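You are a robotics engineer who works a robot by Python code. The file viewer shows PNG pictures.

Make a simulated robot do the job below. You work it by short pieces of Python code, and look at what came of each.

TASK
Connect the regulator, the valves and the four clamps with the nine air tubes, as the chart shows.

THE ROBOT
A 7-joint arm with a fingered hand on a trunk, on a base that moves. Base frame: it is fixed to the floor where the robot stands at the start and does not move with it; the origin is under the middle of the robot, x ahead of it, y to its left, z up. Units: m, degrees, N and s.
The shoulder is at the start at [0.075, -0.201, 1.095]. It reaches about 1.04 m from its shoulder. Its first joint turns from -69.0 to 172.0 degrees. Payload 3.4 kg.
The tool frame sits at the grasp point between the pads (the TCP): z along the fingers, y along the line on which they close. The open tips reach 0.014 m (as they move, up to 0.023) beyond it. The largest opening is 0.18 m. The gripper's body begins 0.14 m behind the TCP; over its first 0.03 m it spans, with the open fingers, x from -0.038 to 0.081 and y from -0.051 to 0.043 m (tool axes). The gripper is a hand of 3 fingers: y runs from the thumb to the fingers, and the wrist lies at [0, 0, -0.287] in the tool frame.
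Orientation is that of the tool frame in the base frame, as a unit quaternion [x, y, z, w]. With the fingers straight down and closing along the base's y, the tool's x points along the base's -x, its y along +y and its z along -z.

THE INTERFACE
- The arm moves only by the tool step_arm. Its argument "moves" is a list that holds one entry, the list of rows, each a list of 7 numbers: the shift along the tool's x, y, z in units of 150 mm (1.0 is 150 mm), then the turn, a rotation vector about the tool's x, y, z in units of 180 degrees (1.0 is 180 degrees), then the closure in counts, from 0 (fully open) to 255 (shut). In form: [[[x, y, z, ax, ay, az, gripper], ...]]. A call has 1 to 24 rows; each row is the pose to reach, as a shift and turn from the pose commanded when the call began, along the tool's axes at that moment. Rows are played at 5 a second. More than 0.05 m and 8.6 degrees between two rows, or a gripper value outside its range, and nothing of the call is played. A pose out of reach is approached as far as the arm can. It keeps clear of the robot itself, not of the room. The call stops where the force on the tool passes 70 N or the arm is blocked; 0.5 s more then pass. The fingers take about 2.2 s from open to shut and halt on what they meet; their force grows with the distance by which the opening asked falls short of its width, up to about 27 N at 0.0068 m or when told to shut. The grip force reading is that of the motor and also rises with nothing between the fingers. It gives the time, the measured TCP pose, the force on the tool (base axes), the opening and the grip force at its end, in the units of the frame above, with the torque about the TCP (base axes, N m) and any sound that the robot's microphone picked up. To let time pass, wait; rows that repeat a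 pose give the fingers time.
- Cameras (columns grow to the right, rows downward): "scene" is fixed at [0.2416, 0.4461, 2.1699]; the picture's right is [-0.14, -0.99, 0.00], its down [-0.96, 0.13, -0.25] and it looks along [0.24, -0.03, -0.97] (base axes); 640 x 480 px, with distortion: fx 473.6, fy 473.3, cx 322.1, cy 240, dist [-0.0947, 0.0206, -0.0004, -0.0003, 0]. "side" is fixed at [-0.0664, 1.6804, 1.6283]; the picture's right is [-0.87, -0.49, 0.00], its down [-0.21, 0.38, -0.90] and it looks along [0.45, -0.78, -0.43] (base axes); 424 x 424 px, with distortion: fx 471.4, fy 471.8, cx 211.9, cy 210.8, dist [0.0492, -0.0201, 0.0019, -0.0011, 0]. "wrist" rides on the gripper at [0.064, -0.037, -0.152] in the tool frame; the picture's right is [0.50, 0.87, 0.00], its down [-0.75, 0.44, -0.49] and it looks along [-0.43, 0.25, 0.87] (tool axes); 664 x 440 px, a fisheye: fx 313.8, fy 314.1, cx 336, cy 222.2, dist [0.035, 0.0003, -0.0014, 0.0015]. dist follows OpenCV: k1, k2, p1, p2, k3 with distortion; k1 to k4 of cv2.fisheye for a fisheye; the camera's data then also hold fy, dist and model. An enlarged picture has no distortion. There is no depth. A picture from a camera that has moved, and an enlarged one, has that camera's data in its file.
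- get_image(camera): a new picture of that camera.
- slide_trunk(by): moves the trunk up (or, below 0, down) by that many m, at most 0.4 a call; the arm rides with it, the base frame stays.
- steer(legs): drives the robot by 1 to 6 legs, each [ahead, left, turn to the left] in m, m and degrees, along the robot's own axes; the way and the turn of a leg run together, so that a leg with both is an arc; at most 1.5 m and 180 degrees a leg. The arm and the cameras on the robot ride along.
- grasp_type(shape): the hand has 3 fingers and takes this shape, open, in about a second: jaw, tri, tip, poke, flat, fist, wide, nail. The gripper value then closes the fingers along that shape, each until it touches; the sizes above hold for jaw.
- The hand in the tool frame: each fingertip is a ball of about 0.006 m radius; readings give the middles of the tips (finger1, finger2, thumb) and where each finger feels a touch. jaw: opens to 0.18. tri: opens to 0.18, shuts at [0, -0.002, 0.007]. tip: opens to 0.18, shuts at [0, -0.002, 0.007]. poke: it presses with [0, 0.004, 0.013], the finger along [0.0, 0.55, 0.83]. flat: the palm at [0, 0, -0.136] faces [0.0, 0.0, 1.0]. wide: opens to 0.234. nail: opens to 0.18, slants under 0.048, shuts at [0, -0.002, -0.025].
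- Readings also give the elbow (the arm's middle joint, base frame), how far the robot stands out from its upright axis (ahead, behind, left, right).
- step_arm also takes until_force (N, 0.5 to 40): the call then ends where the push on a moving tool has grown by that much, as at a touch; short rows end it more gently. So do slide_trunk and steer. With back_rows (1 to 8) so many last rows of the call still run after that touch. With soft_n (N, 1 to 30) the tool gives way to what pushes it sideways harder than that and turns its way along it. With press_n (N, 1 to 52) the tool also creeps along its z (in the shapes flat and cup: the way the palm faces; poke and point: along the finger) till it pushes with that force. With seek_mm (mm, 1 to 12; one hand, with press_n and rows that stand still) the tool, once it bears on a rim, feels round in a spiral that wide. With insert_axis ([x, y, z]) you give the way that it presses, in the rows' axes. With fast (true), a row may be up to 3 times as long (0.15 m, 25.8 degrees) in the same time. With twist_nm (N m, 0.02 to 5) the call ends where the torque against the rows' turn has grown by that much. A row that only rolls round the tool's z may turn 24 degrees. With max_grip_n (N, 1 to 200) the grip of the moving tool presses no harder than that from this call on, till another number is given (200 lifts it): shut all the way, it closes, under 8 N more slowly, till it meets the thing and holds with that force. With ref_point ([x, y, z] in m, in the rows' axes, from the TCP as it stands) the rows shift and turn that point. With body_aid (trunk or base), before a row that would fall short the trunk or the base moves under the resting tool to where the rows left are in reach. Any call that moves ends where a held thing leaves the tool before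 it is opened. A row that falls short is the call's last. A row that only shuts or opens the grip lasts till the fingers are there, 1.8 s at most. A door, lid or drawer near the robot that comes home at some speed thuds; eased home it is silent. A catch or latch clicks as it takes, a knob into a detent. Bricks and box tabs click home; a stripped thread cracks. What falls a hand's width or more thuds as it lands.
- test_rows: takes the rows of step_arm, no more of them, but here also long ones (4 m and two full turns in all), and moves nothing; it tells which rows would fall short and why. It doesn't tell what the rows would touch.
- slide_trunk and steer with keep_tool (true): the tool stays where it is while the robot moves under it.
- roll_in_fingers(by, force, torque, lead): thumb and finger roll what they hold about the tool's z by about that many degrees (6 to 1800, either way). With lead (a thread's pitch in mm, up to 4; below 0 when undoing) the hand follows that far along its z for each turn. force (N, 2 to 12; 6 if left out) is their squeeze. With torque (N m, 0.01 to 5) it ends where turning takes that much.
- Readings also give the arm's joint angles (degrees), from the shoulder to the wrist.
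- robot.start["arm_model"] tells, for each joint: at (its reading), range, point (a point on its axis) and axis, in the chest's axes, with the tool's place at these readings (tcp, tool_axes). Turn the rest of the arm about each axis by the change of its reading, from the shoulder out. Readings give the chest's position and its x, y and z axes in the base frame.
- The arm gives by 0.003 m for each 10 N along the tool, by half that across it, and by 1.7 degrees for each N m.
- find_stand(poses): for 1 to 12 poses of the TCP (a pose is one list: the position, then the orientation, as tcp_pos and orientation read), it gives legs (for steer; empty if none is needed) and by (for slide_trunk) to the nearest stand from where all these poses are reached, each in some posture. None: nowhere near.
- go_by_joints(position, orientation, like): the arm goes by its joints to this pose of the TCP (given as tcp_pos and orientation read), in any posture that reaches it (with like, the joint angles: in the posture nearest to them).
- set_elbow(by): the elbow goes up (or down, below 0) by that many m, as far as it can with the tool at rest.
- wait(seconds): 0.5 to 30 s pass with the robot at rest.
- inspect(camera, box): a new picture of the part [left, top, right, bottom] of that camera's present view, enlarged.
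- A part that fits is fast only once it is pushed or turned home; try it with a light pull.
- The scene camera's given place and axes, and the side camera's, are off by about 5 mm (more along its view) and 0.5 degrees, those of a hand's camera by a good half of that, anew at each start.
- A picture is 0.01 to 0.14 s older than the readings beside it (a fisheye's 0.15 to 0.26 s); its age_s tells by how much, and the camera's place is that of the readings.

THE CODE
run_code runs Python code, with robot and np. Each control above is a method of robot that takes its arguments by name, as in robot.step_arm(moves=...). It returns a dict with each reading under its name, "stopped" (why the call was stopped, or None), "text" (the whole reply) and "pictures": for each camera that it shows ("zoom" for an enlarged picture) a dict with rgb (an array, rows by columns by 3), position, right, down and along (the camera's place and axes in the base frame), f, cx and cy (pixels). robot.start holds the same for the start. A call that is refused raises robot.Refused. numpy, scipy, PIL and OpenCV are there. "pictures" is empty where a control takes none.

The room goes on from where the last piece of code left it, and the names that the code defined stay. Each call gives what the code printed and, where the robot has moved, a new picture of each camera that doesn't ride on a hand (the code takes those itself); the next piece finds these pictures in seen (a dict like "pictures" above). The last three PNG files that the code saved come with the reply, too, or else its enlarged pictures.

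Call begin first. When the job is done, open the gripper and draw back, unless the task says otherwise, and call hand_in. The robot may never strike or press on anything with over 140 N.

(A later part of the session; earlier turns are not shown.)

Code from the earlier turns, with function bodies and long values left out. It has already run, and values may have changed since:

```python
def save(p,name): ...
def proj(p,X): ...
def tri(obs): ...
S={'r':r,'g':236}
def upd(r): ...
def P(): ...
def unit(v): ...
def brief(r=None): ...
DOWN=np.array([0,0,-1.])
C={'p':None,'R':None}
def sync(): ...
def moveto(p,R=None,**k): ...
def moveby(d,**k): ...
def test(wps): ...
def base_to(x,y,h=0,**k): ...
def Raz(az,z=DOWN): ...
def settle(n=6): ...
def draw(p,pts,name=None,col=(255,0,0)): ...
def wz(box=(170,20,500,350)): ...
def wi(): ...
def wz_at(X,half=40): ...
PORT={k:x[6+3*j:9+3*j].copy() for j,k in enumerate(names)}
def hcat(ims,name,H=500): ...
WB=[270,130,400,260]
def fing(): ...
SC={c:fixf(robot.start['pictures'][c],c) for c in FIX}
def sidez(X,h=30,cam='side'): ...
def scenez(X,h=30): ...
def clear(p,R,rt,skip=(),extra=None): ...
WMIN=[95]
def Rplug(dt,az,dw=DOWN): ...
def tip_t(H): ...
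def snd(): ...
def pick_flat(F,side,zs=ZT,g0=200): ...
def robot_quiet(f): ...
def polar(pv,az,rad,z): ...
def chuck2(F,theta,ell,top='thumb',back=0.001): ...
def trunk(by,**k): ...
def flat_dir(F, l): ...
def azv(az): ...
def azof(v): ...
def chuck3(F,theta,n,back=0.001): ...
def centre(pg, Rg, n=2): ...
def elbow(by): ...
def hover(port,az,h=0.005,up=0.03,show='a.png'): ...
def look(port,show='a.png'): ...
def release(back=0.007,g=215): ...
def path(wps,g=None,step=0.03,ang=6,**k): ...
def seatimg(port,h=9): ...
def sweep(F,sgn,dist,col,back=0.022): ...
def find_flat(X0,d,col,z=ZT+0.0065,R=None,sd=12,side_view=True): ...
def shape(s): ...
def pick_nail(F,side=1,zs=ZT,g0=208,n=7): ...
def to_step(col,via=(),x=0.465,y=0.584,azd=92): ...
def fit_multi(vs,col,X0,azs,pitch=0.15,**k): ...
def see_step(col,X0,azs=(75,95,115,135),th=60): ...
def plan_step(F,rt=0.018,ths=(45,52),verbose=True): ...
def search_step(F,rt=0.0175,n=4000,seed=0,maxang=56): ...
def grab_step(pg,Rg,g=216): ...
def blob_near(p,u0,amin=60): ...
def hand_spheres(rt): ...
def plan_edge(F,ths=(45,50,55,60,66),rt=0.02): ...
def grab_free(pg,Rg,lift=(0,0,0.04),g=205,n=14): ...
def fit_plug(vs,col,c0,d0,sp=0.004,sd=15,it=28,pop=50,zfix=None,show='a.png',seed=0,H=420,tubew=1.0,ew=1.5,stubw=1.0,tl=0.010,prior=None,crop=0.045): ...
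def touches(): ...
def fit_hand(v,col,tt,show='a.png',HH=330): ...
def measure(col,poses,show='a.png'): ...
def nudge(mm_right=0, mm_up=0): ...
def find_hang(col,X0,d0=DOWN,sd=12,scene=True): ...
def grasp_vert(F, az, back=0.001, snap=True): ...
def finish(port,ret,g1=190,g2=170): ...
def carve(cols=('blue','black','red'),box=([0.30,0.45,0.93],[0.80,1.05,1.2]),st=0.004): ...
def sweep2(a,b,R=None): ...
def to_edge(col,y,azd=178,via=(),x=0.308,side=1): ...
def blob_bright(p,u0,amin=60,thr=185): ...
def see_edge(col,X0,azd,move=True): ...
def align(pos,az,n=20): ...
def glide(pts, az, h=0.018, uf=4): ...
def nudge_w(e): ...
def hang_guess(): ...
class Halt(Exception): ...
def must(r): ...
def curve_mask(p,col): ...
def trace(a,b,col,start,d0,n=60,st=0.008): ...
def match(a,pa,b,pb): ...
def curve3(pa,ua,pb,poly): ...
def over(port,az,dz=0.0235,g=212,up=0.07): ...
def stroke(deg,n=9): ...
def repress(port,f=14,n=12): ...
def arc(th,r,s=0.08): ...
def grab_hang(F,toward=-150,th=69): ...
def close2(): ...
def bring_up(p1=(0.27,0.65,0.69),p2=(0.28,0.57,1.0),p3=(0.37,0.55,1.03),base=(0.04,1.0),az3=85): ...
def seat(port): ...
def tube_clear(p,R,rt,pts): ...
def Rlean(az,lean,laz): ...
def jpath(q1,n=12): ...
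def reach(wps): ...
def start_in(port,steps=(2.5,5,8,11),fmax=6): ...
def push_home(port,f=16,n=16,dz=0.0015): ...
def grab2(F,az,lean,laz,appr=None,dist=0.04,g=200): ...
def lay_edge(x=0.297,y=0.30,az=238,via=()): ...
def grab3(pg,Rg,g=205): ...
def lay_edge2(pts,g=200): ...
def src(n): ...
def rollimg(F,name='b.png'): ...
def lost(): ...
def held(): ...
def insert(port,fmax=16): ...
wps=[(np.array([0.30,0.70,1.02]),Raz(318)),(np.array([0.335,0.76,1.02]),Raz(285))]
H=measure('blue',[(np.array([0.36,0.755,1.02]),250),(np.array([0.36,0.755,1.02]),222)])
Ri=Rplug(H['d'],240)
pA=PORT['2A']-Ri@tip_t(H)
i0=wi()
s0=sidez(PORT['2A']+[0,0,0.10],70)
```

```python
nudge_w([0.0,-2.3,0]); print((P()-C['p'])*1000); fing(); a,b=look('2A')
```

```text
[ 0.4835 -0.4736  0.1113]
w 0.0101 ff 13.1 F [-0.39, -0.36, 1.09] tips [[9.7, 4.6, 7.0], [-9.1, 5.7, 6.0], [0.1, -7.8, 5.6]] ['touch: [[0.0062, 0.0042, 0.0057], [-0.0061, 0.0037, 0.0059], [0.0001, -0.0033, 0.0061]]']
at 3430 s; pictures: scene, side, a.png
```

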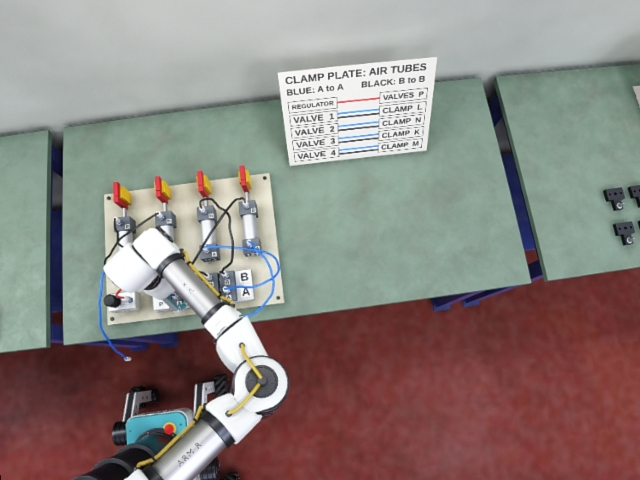

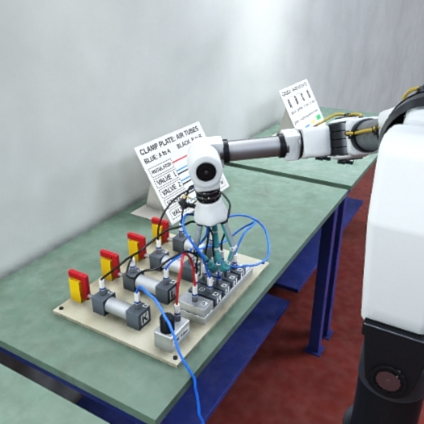

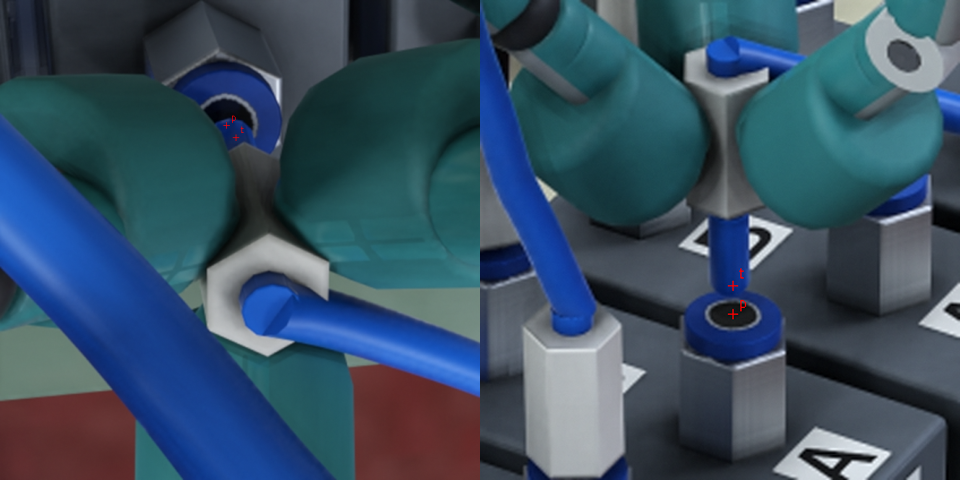

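```python
nudge_w([0.7,-0.3,0]); print(seat('2A'))
```

```text
(2.5, 0.6, [0.1, -0.7, 1.7], 0.0101)
(5, 3.7, [-0.1, -0.2, 3.0], 0.0101)
(10, 7.8, [0.0, -0.9, 5.7], 0.0104)
(15, 9.4, [-0.6, -1.3, 13.0], 0.0105)
(19, 10.6, [-0.4, -2.1, 15.7], 0.0106)
(21, 15.6, [0.3, -1.5, 11.2], 0.0106)
(22.5, 16.8, [-0.2, -1.4, 13.0], 0.0106)
(24, 16.5, [-0.1, -1.8, 15.9], 0.0105)
(25.5, 16.9, [-0.8, -2.0, 17.9], 0.0105)
released at [0.72, -1.48, 4.43]
w 0.028 ff 0.1 F [-0.3, -1.48, 0.56] tips [[16.9, 12.0, 6.9], [-17.9, 10.7, 7.0], [0.7, -20.6, 7.1]] []
True
at 3453 s; pictures: scene, side, a.png
```

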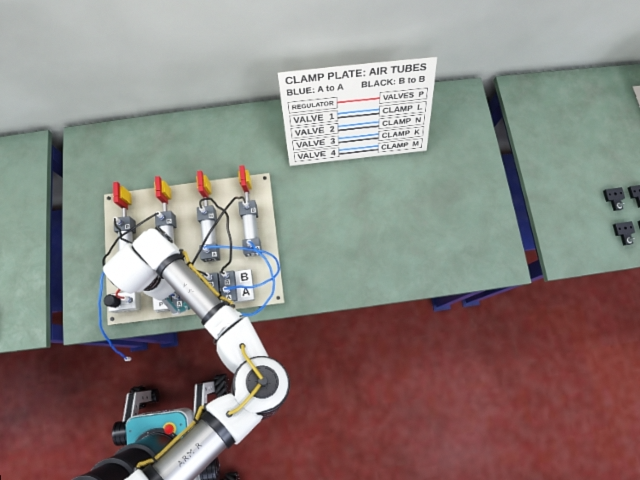

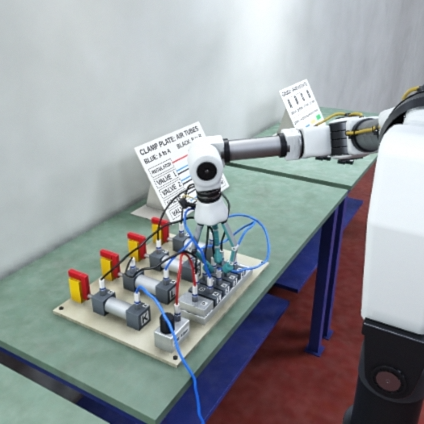

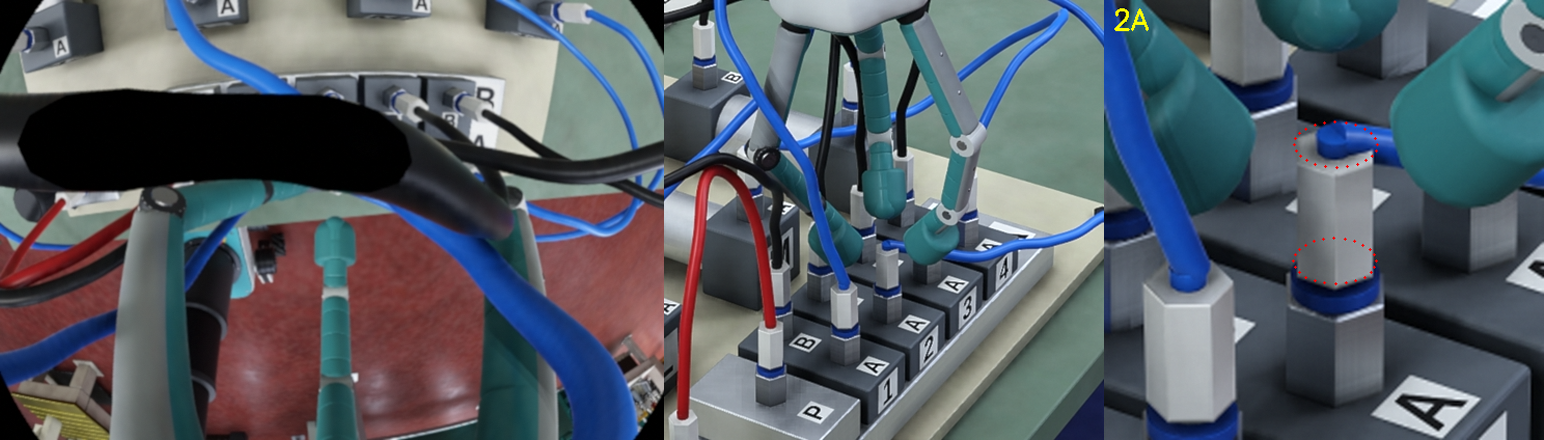

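```python
print(P())
must(moveby([-0.002,-0.004,0.012],step=0.004,until_force=2.5)); upd(robot.wait(seconds=0.6)); fing()
must(moveby([-0.012,-0.028,0.004],step=0.004,until_force=2.5)); upd(robot.wait(seconds=0.6)); fing(); s0=sidez(PORT['2A']+[0,0,0.10],70)
must(moveby([-0.04,-0.003,0.006],step=0.005,until_force=2.5)); upd(robot.wait(seconds=0.6)); fing(); s1=sidez(PORT['2A']+[0,0,0.10],70)
must(moveby([-0.07,0.01,0.03],step=0.008,until_force=2.5)); settle(); fing()
hcat([s0,s1,sidez(PORT['2A']+[0,0,0.08],80)],'b.png',480); save(wi(),'c.png')
hcat([seatimg(p_) for p_ in ('2A','1A','1B','LA')],'a.png',360)
```

```text
[0.4473 0.7565 0.969 ]
w 0.0251 ff 0.0 F [0.18, -0.06, 0.36] tips [[16.9, 10.6, 8.0], [-17.9, 10.7, 7.0], [0.3, -19.7, 7.4]] []
w 0.0251 ff 0.1 F [-0.08, 0.48, -0.07] tips [[16.9, 10.6, 8.0], [-17.9, 10.7, 7.0], [0.3, -19.7, 7.4]] []
w 0.0251 ff 0.0 F [-0.28, -0.21, -0.09] tips [[16.9, 10.6, 8.0], [-17.9, 10.7, 7.0], [0.3, -19.7, 7.4]] []
w 0.0251 ff 0.0 F [0.02, -0.22, -0.28] tips [[16.9, 10.6, 8.0], [-17.9, 10.7, 7.0], [0.3, -19.7, 7.4]] []
at 3464 s; pictures: scene, side, b.png, c.png, a.png
```

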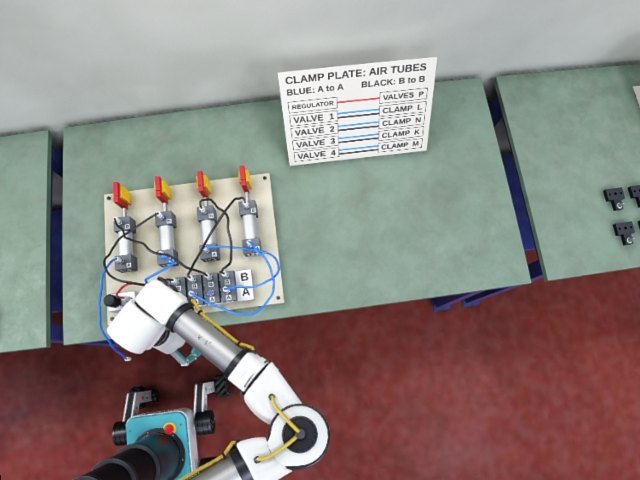

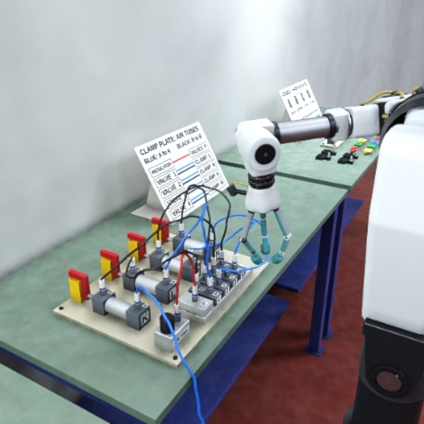

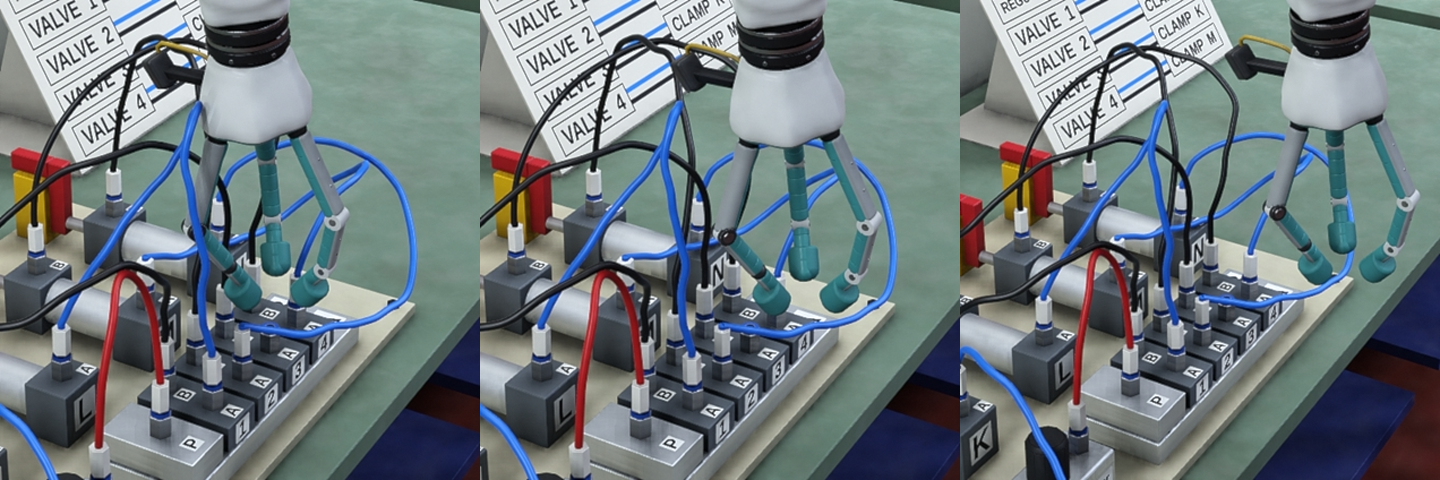

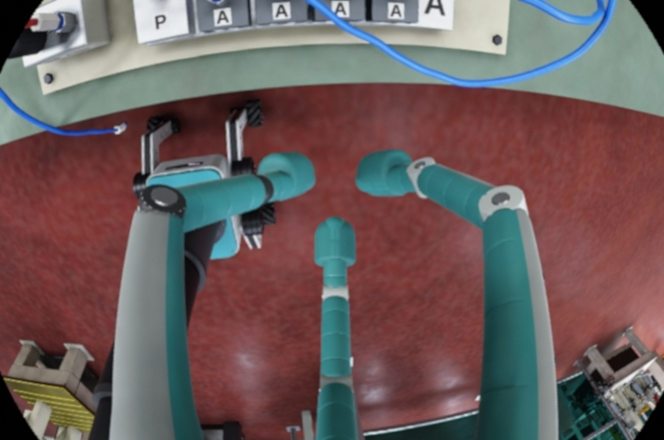

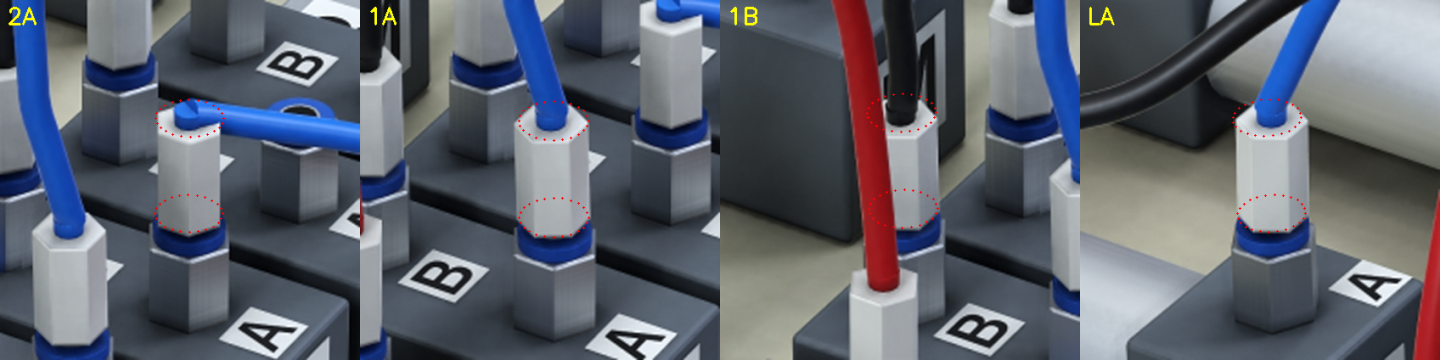

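```python
w=wi(); Xh,e=tri([(w,np.array([119,130.])),(SC['scene'],np.array([127,358.]))]); print(Xh,e)
wps=[(np.array([0.30,0.72,1.08]),Raz(180)),(np.array([0.28,0.72,1.10]),Raz(100))]; reach(wps); must(path(wps,g=200,step=0.02,ang=7))
base_to(-0.22,1.22); settle(10); sync(); brief(); print(S['r']['elbow'],S['r']['chest position'],S['r']['stands out'])
hcat([scenez(Xh,7),scenez(Xh+[0.08,0,0.15],55),wi()],'a.png',420)
```

```text
[0.3153 1.0339 0.6858] [0.0009193331847561245, 0.000919333184756075]
t 3473.1 pos [0.0902, 0.8745, 1.1008] q [-0.087, 0.996, 0.0, 0.001] F [0.5, 0.4, 0.0] [0.0, -0.39, 0.28] w 0.0366 ff 0.2 J [47.1, 88.9, -52.9, 128.3, -94.6, 86.0, 119.3] stop None
[-0.1665, 0.6347, 1.4213] [-0.2189, 1.2096, 1.4271] [0.402, 0.283, 0.271, 0.667]
at 3473 s; pictures: scene, side, a.png
```

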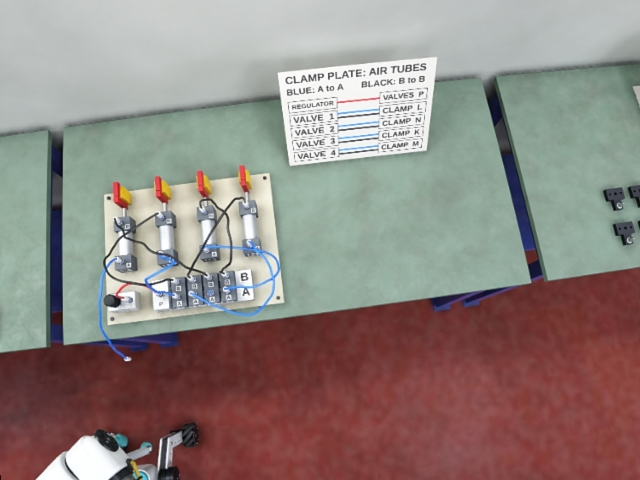

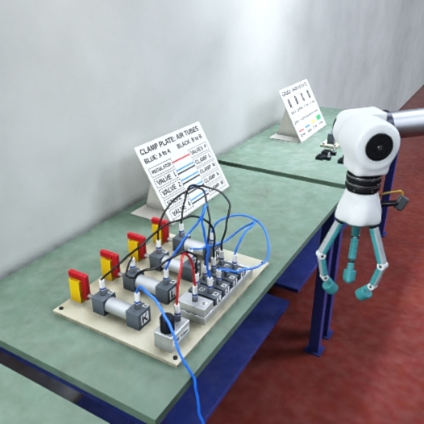

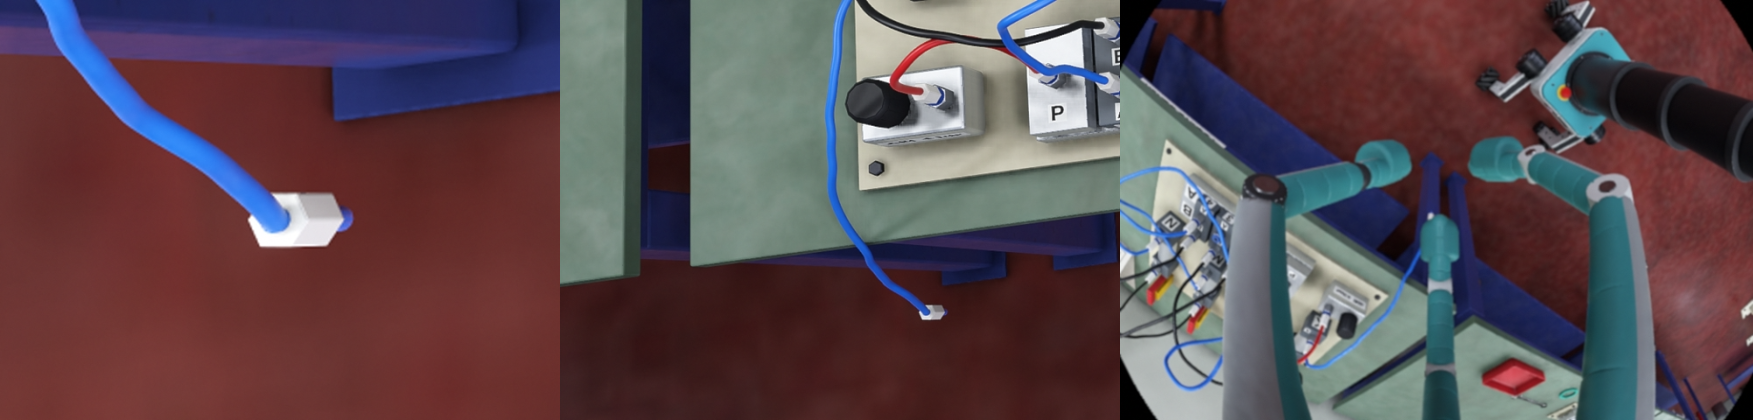

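```python
base_to(-0.28,1.33); settle(10); sync(); print(S['r']['robot x, y, heading'])
must(moveto([0.16,0.97,1.08],Raz(65),step=0.025,ang=7)); trunk(-0.15); brief()
Rl=Rlean(48,20,215); wps=[(Xh+[-0.065,-0.03,0.085],Rl)]
print(test(wps+[(Xh+[-0.035,-0.02,0.02],Rlean(33,17,205)),(Xh+[0,0,0.007],Rlean(33,17,205))]))
reach(wps); must(path(wps,g=170,step=0.018,ang=5)); settle(); brief(); print(S['r']['elbow'],S['r']['chest position'])
hcat([wi(),scenez(Xh,10)],'b.png',480)
```

```text
[-0.2803, 1.3271, 0.1]
t 3484.5 pos [0.1589, 0.961, 0.9286] q [0.216, 0.976, 0.001, 0.0] F [0.5, 0.1, 0.2]  w 0.037 ff 0.1 J [42.8, 71.3, -40.8, 106.2, -103.0, 96.1, 142.9] stop None
every row is in reach
fingertips at the last pose, as now bent (base frame): [[0.316, 1.06, 0.688], [0.34, 1.023, 0.69], [0.297, 1.021, 0.676]]
t 3487.9 pos [0.2492, 1.0042, 0.7696] q [0.351, 0.92, 0.145, 0.097] F [-0.2, -0.8, 0.2] [-0.26, 0.27, -0.22] w 0.0586 ff 0.0 J [26.8, 62.5, -40.9, 92.6, -110.1, 60.4, 150.4] stop None
[-0.1475, 0.7989, 1.1132] [-0.2723, 1.3213, 1.2791]
at 3488 s; pictures: scene, side, b.png
```

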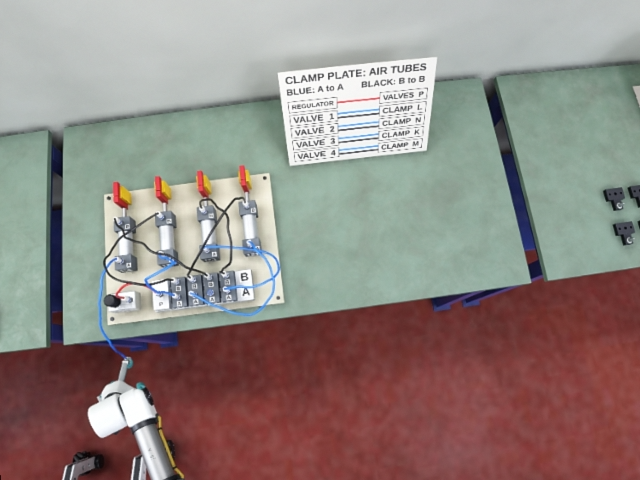

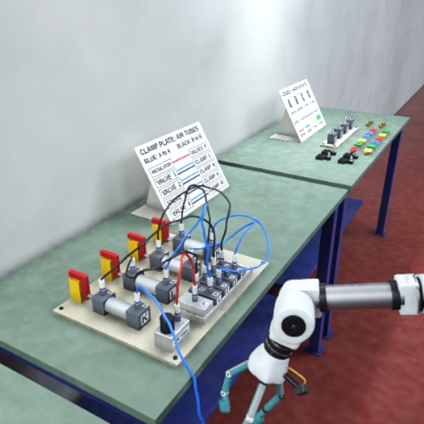

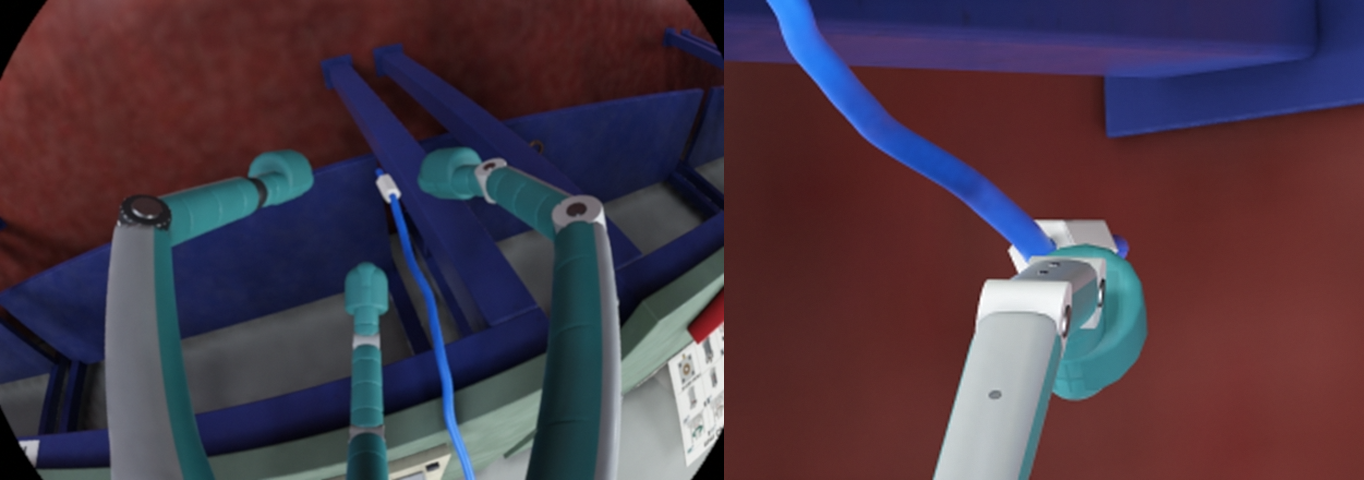

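```python
WMIN[0]=70
v1=wz_at(Xh,30)
must(moveto(Xh+[-0.09,-0.035,0.015],Rlean(45,20,215),step=0.012,ang=5)); settle(); brief()
v2=wz_at(Xh,30); v3=scenez(Xh,12)
X1,e=tri([(p,blob_near(p,proj(p,Xh))) for p in (v1,v2,v3)]); print(X1,e)
F=fit_plug([v1,v2,v3],'blue',X1,DOWN,sp=0.002,sd=8,H=330,tl=0.006); print(F,azof(F['a'])%60)
save(wi(),'b.png')
```

```text
t 3491.0 pos [0.2257, 0.9987, 0.6992] q [0.379, 0.909, 0.147, 0.092] F [0.9, -0.1, 0.2] [-0.01, -0.11, -0.07] w 0.0586 ff 0.0 J [20.7, 60.6, -42.0, 88.4, -111.8, 52.8, 150.6] stop None
[0.3124 1.0391 0.6694] [0.0005091463760562958, 0.0003721671593134549, 0.00017541636634621073]
{'c': array([0.314 , 1.0394, 0.6692]), 'd': array([-0.0333,  0.0017, -0.9994]), 'a': array([ 0.9918, -0.1234, -0.0333]), 'b': array([-0.1234, -0.9924,  0.0025]), 's': 945} 52.9
at 3491 s; pictures: scene, side, a.png, b.png
```

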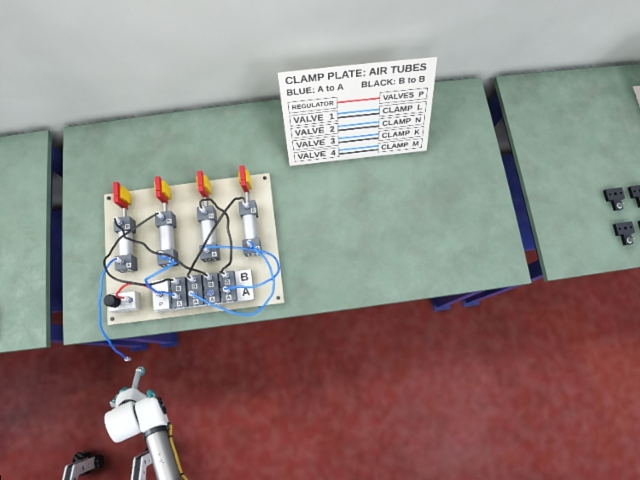

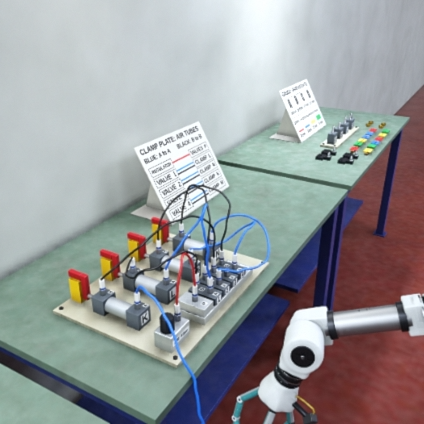

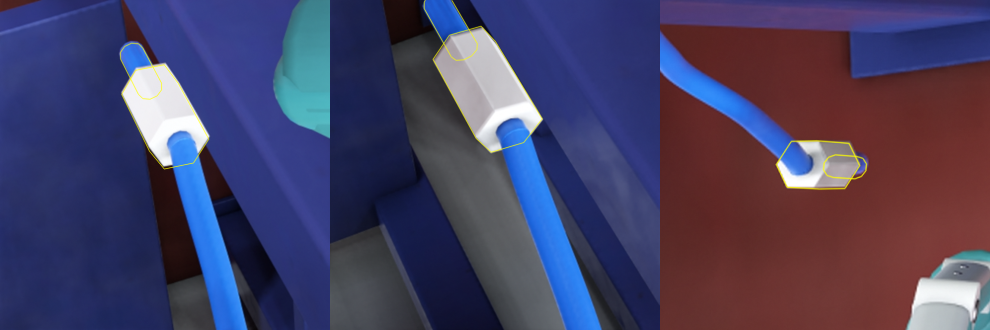

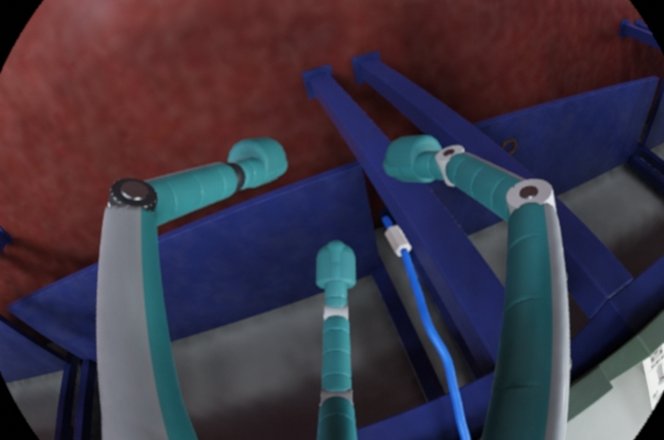

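```python
Rg=Rlean(29,16,200); pg=F['c']-0.007*Rg[:,2]; print(clear(pg,Rg,0.024))
ad=unit(azv(209)+[0,0,0.3]); print(test([(pg+0.04*ad,Rg),(pg,Rg)]).split('\n')[0][:200])
grab2(F,29,16,200,g=198); fing()
hcat([draw(wz(WB),{'c':F['c']}),wi()],'b.png',440)
```

```text
(0.0355, 'table', 27)
every row is in reach
off [ 0.0119 -0.0965  0.773 ]
t 3500.8 pos [0.3128, 1.039, 0.6779] q [0.502, 0.853, 0.109, 0.087] F [1.2, -0.1, 0.2] [0.09, 0.12, 0.01] w 0.0315 ff 0.0 J [32.7, 44.3, -43.6, 74.4, -125.3, 62.8, 167.8] stop None
w 0.0315 ff 0.0 F [0.09, 0.12, 0.01] tips [[19.2, 11.3, 7.6], [-17.4, 11.2, 6.6], [0.3, -21.2, 6.4]] []
at 3501 s; pictures: scene, side, b.png
```

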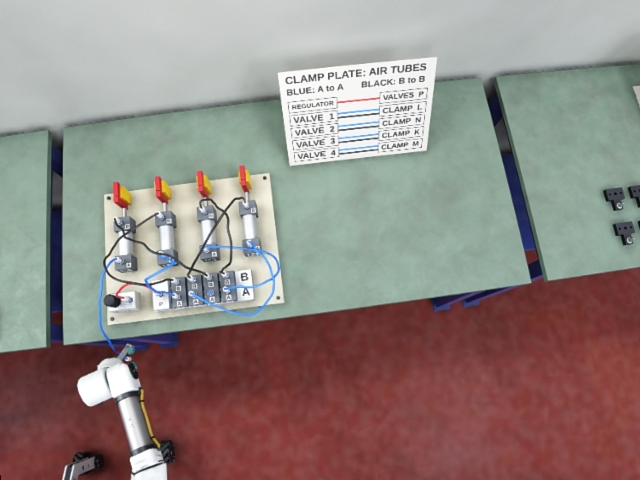

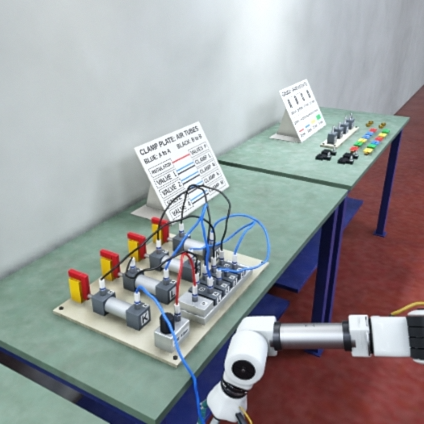

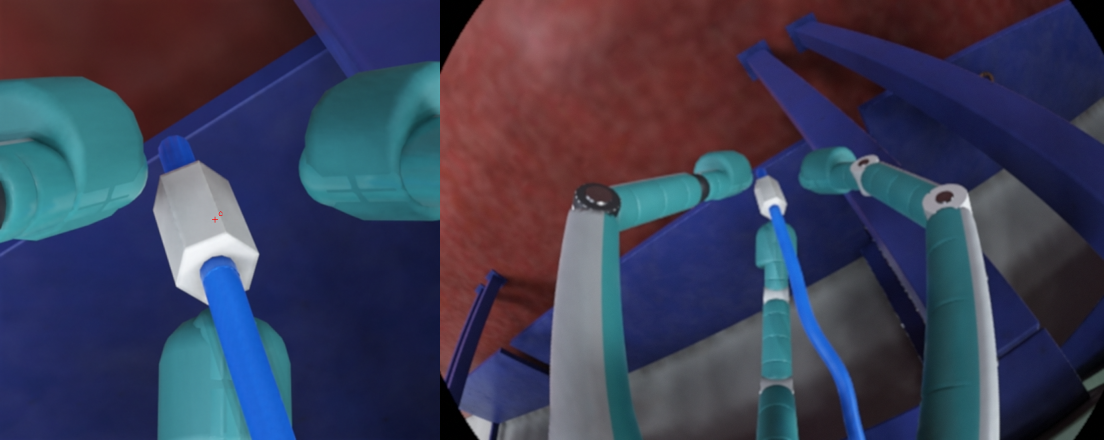

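```python
print(close2())
```

```text
w 0.0118 ff 7.0 F [-0.21, -0.02, -0.13] tips [[7.7, 4.9, 6.4], [-9.4, 5.3, 6.2], [0.0, -9.7, 5.7]] ['touch: [[0.0056, 0.0023, 0.0063], [-0.006, 0.0041, 0.0054], [-0.0001, -0.0065, 0.0074]]']
w 0.012 ff 13.5 F [-0.16, -0.05, 0.09] tips [[7.9, 3.5, 5.2], [-9.4, 5.3, 6.2], [-0.4, -9.2, 6.1]] ['touch: [[0.0048, 0.0035, 0.0058], [-0.0063, 0.0038, 0.0052], [0.0005, -0.0053, 0.007]]']
True
at 3504 s; pictures: scene, side, a.png
```

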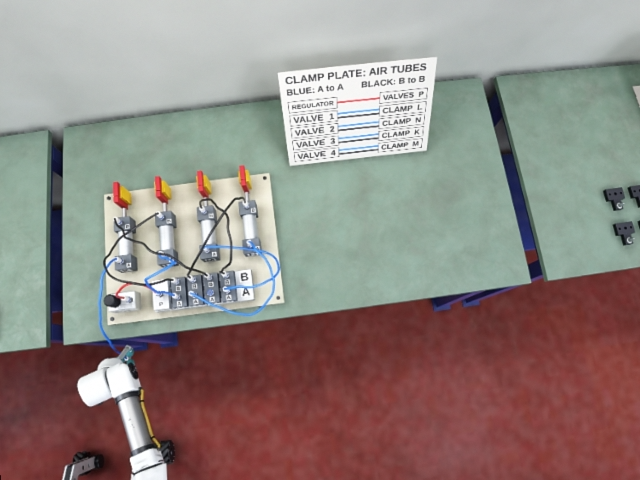

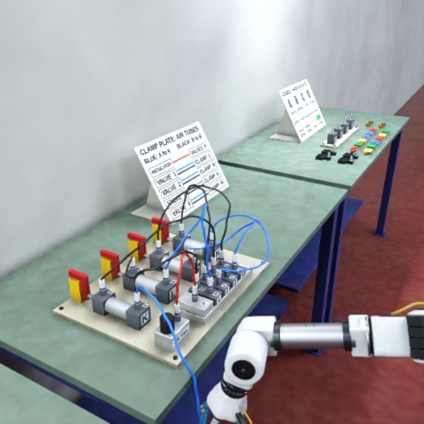

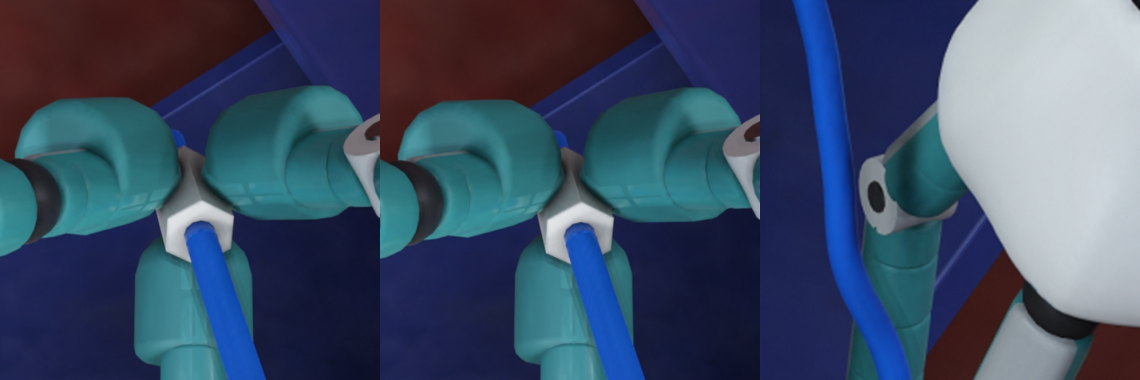

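```python
wps=[(np.array([0.27,0.99,0.73]),Rlean(33,16,205))]; reach(wps); must(path(wps,step=0.008,ang=4,until_force=4)); brief()
trunk(0.15); fing(); brief(); i0=wi(); s0=sidez([0.42,0.98,0.95],90)
wps=[(np.array([0.26,0.96,1.03]),Raz(38))]; reach(wps)
must(path(wps,step=0.014,ang=4)); settle(); fing(); brief()
hcat([i0,s0],'a.png',440); hcat([wi(),sidez([0.42,0.92,1.02],95)],'b.png',520)
```

```text
t 3508.4 pos [0.2685, 0.9906, 0.7306] q [0.474, 0.87, 0.113, 0.082] F [0.4, 0.3, -0.6]  w 0.0118 ff 12.9 J [28.5, 55.8, -40.5, 85.1, -117.3, 64.4, 163.7] stop None
    ['touch: [[0.0046, 0.003, 0.0051], [-0.006, 0.0042, 0.0055], [0.0002, -0.0053, 0.0062]]']
w 0.0118 ff 12.8 F [-0.8, 0.3, 0.2] tips [[7.8, 4.8, 6.3], [-9.4, 5.3, 6.2], [-0.4, -9.2, 6.1]] ['touch: [[0.0043, 0.0036, 0.0065], [-0.0055, 0.0044, 0.006], [-0.0007, -0.0062, 0.0061]]']
t 3511.0 pos [0.269, 0.9908, 0.8806] q [0.473, 0.87, 0.113, 0.081] F [-0.8, 0.3, 0.2]  w 0.0118 ff 12.8 J [24.6, 52.8, -34.1, 84.4, -120.2, 67.7, 161.6] stop None
    ['touch: [[0.0043, 0.0036, 0.0065], [-0.0055, 0.0044, 0.006], [-0.0007, -0.0062, 0.0061]]']
w 0.0118 ff 13.3 F [0.08, -0.12, -0.32] tips [[7.8, 4.8, 6.3], [-9.4, 5.3, 6.2], [-0.4, -9.2, 6.1]] ['touch: [[0.0054, 0.0029, 0.0058], [-0.0076, 0.0031, 0.006], [-0.0003, -0.0049, 0.0064]]']
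t 3514.3 pos [0.2613, 0.9592, 1.0304] q [0.438, 0.899, -0.002, 0.001] F [-0.7, 0.2, 0.4] [0.08, -0.12, -0.32] w 0.0118 ff 13.3 J [44.9, 53.5, -37.2, 84.7, -117.1, 100.3, 158.7] stop None
    ['touch: [[0.0054, 0.0029, 0.0058], [-0.0076, 0.0031, 0.006], [-0.0003, -0.0049, 0.0064]]']
at 3514 s; pictures: scene, side, a.png, b.png
```

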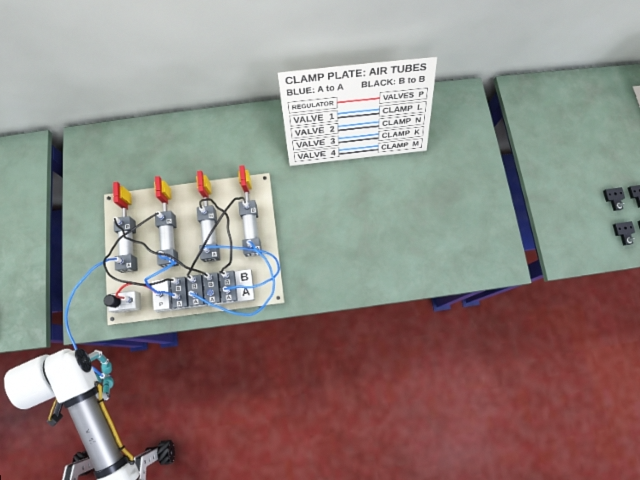

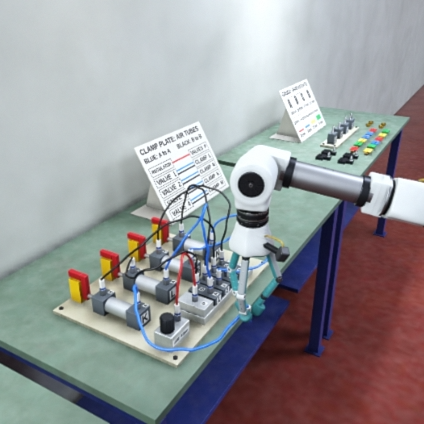

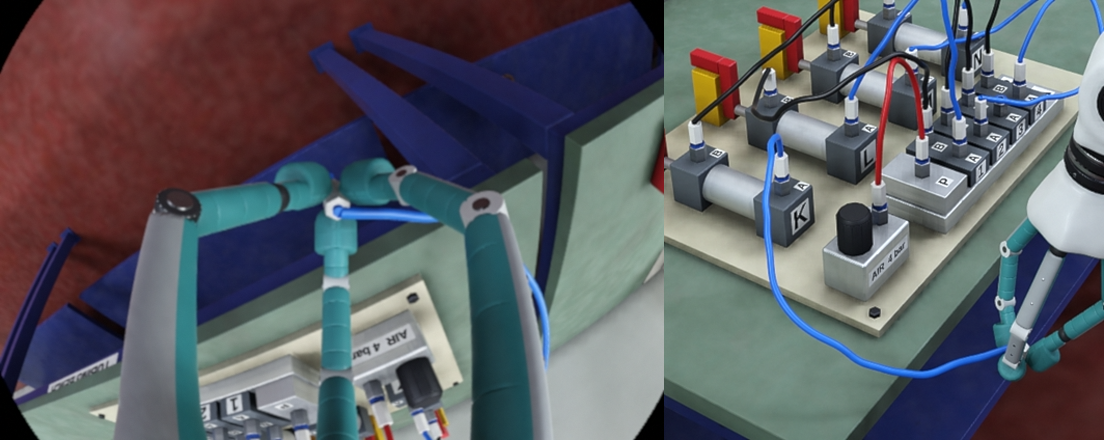

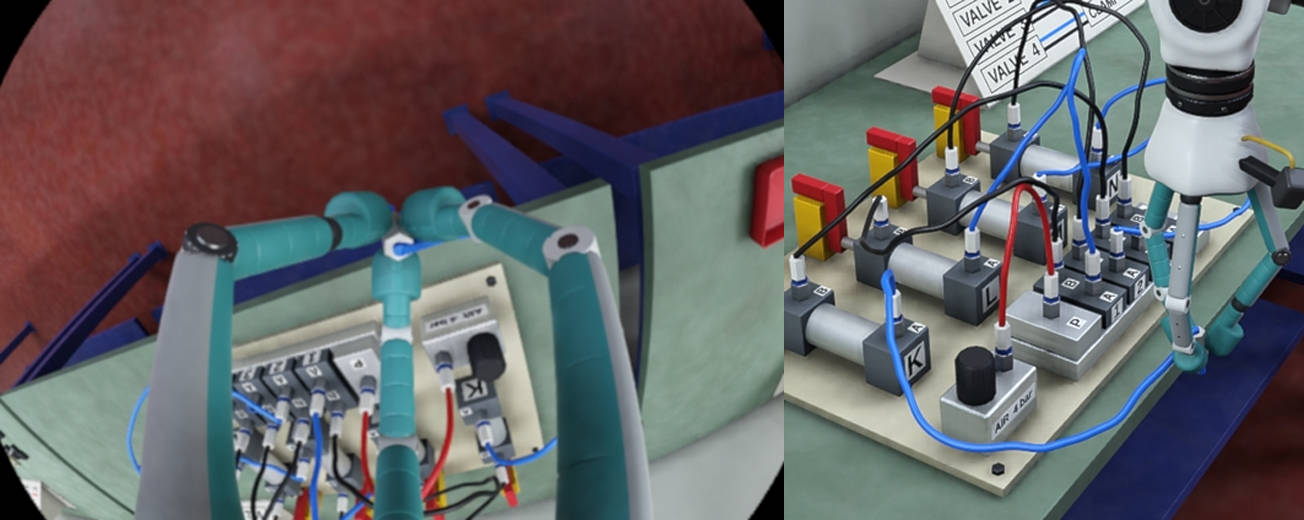

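```python
wps=[(np.array([0.28,0.90,1.10]),Raz(70)),(np.array([0.31,0.82,1.11]),Raz(88))]; reach(wps)
must(path(wps,step=0.014,ang=4,until_force=3)); i0=wi(); s0=sidez([0.42,0.90,1.02],95)
base_to(-0.12,1.12,keep_tool=True); settle(10); sync()
wps=[(np.array([0.36,0.72,1.06]),Raz(105))]; reach(wps); must(path(wps,step=0.014,ang=4,until_force=3))
base_to(-0.04,1.05,keep_tool=True); settle(10); sync(); fing(); brief(); print(S['r']['elbow'],S['r']['chest position'])
hcat([i0,s0],'a.png',440); hcat([wi(),sidez([0.44,0.82,1.02],90)],'b.png',520)
```

```text
w 0.0118 ff 12.8 F [-0.19, -0.13, 0.2] tips [[7.8, 4.8, 6.3], [-9.4, 5.3, 6.2], [-0.4, -9.2, 6.1]] ['touch: [[0.0044, 0.0028, 0.0058], [-0.0077, 0.0038, 0.0063], [0.0, -0.0053, 0.0058]]']
t 3538.3 pos [0.3606, 0.7221, 1.0596] q [-0.129, 0.992, 0.002, 0.001] F [0.9, -0.7, 0.5] [-0.19, -0.13, 0.2] w 0.0118 ff 12.8 J [37.7, 70.8, -40.6, 114.1, -104.5, 94.9, 111.0] stop None
    ['touch: [[0.0044, 0.0028, 0.0058], [-0.0077, 0.0038, 0.0063], [0.0, -0.0053, 0.0058]]']
[0.0898, 0.4928, 1.3271] [-0.0372, 1.0411, 1.4276]
at 3538 s; pictures: scene, side, a.png, b.png
```

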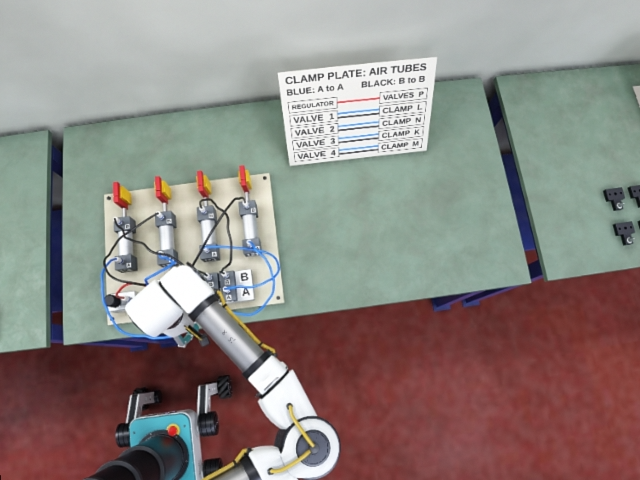

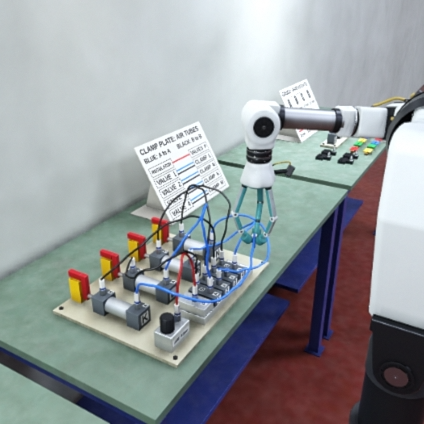

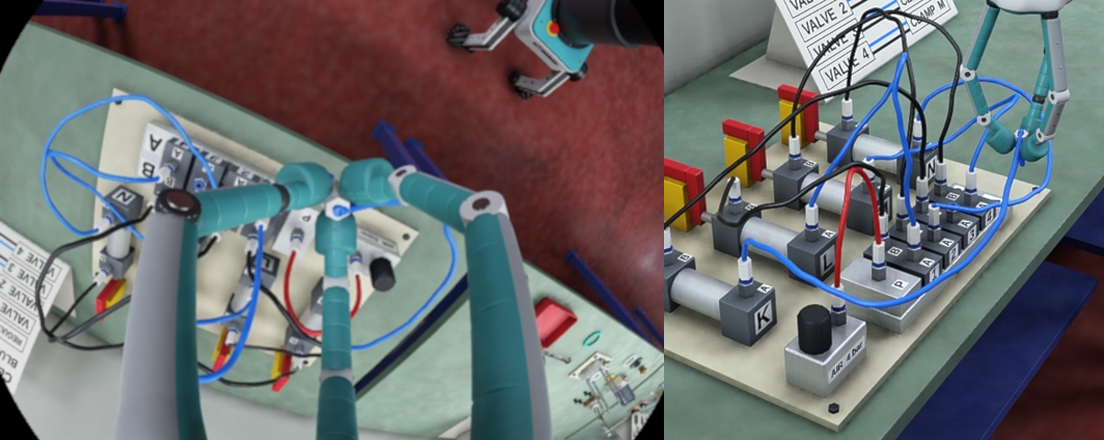

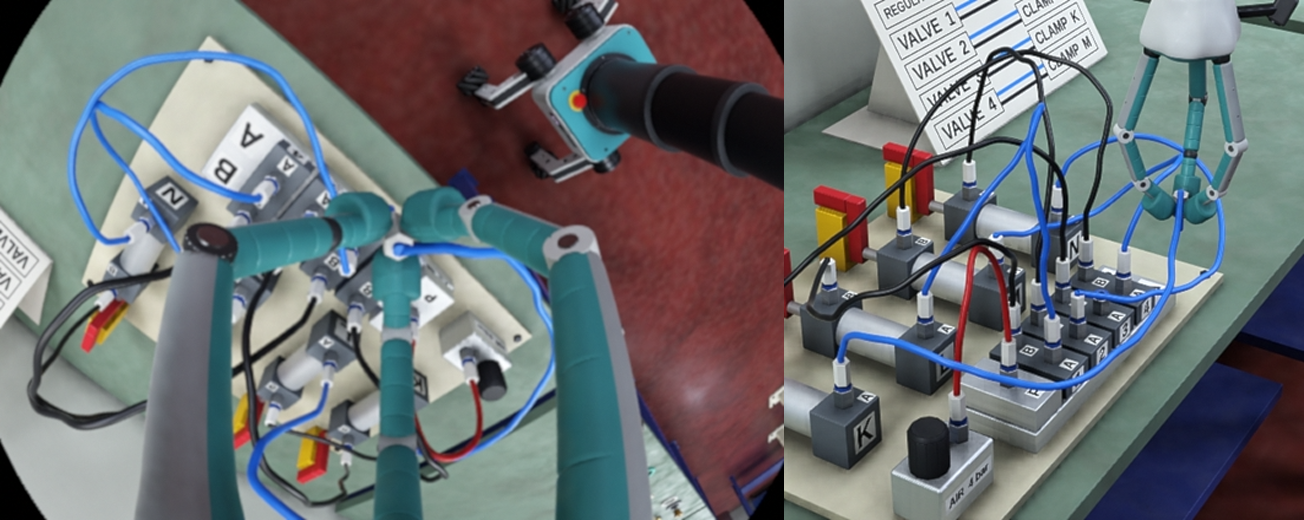

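```python
H=measure('blue',[(np.array([0.385,0.71,1.04]),105),(np.array([0.385,0.71,1.04]),140)]); brief()
for az in (105,112,120,128,135):
    Ri=Rplug(H['d'],az); print(az,clear(PORT['3A']-[0,0,0.016]-Ri@tip_t(H),Ri,0.019,skip=('f3A',)))
hcat([wi(),sidez([0.44,0.76,1.0],60)],'b.png',520)
```

```text
c [-1.5636  1.0465  8.3027] d [-0.0115 -0.1416  0.9899] tilt 8 tip [-1.8743 -2.7759 35.029 ] contacts [-1.1     0.8333  6.3667]
w 0.0118 ff 12.9 F [0.14, -0.05, 0.25] tips [[8.2, 5.2, 5.7], [-9.4, 5.3, 6.2], [-0.4, -9.2, 6.1]] ['touch: [[0.0036, 0.0034, 0.0064], [-0.0069, 0.0047, 0.0068], [-0.0004, -0.0045, 0.0062]]']
t 3542.3 pos [0.3839, 0.7102, 1.0409] q [-0.422, 0.906, 0.0, 0.001] F [-0.1, -0.2, -0.5] [0.14, -0.05, 0.25] w 0.0118 ff 12.9 J [39.3, 69.1, -43.5, 108.7, -106.2, 93.0, 72.3] stop None
    ['touch: [[0.0036, 0.0034, 0.0064], [-0.0069, 0.0047, 0.0068], [-0.0004, -0.0045, 0.0062]]']
105 (0.0116, 'f4A', 31)
112 (0.0123, 'f4A', 31)
120 (0.014, 'f4A', 31)
128 (0.0165, 'f4A', 30)
135 (0.0179, 'f3B', 30)
at 3542 s; pictures: scene, side, a.png, b.png
```

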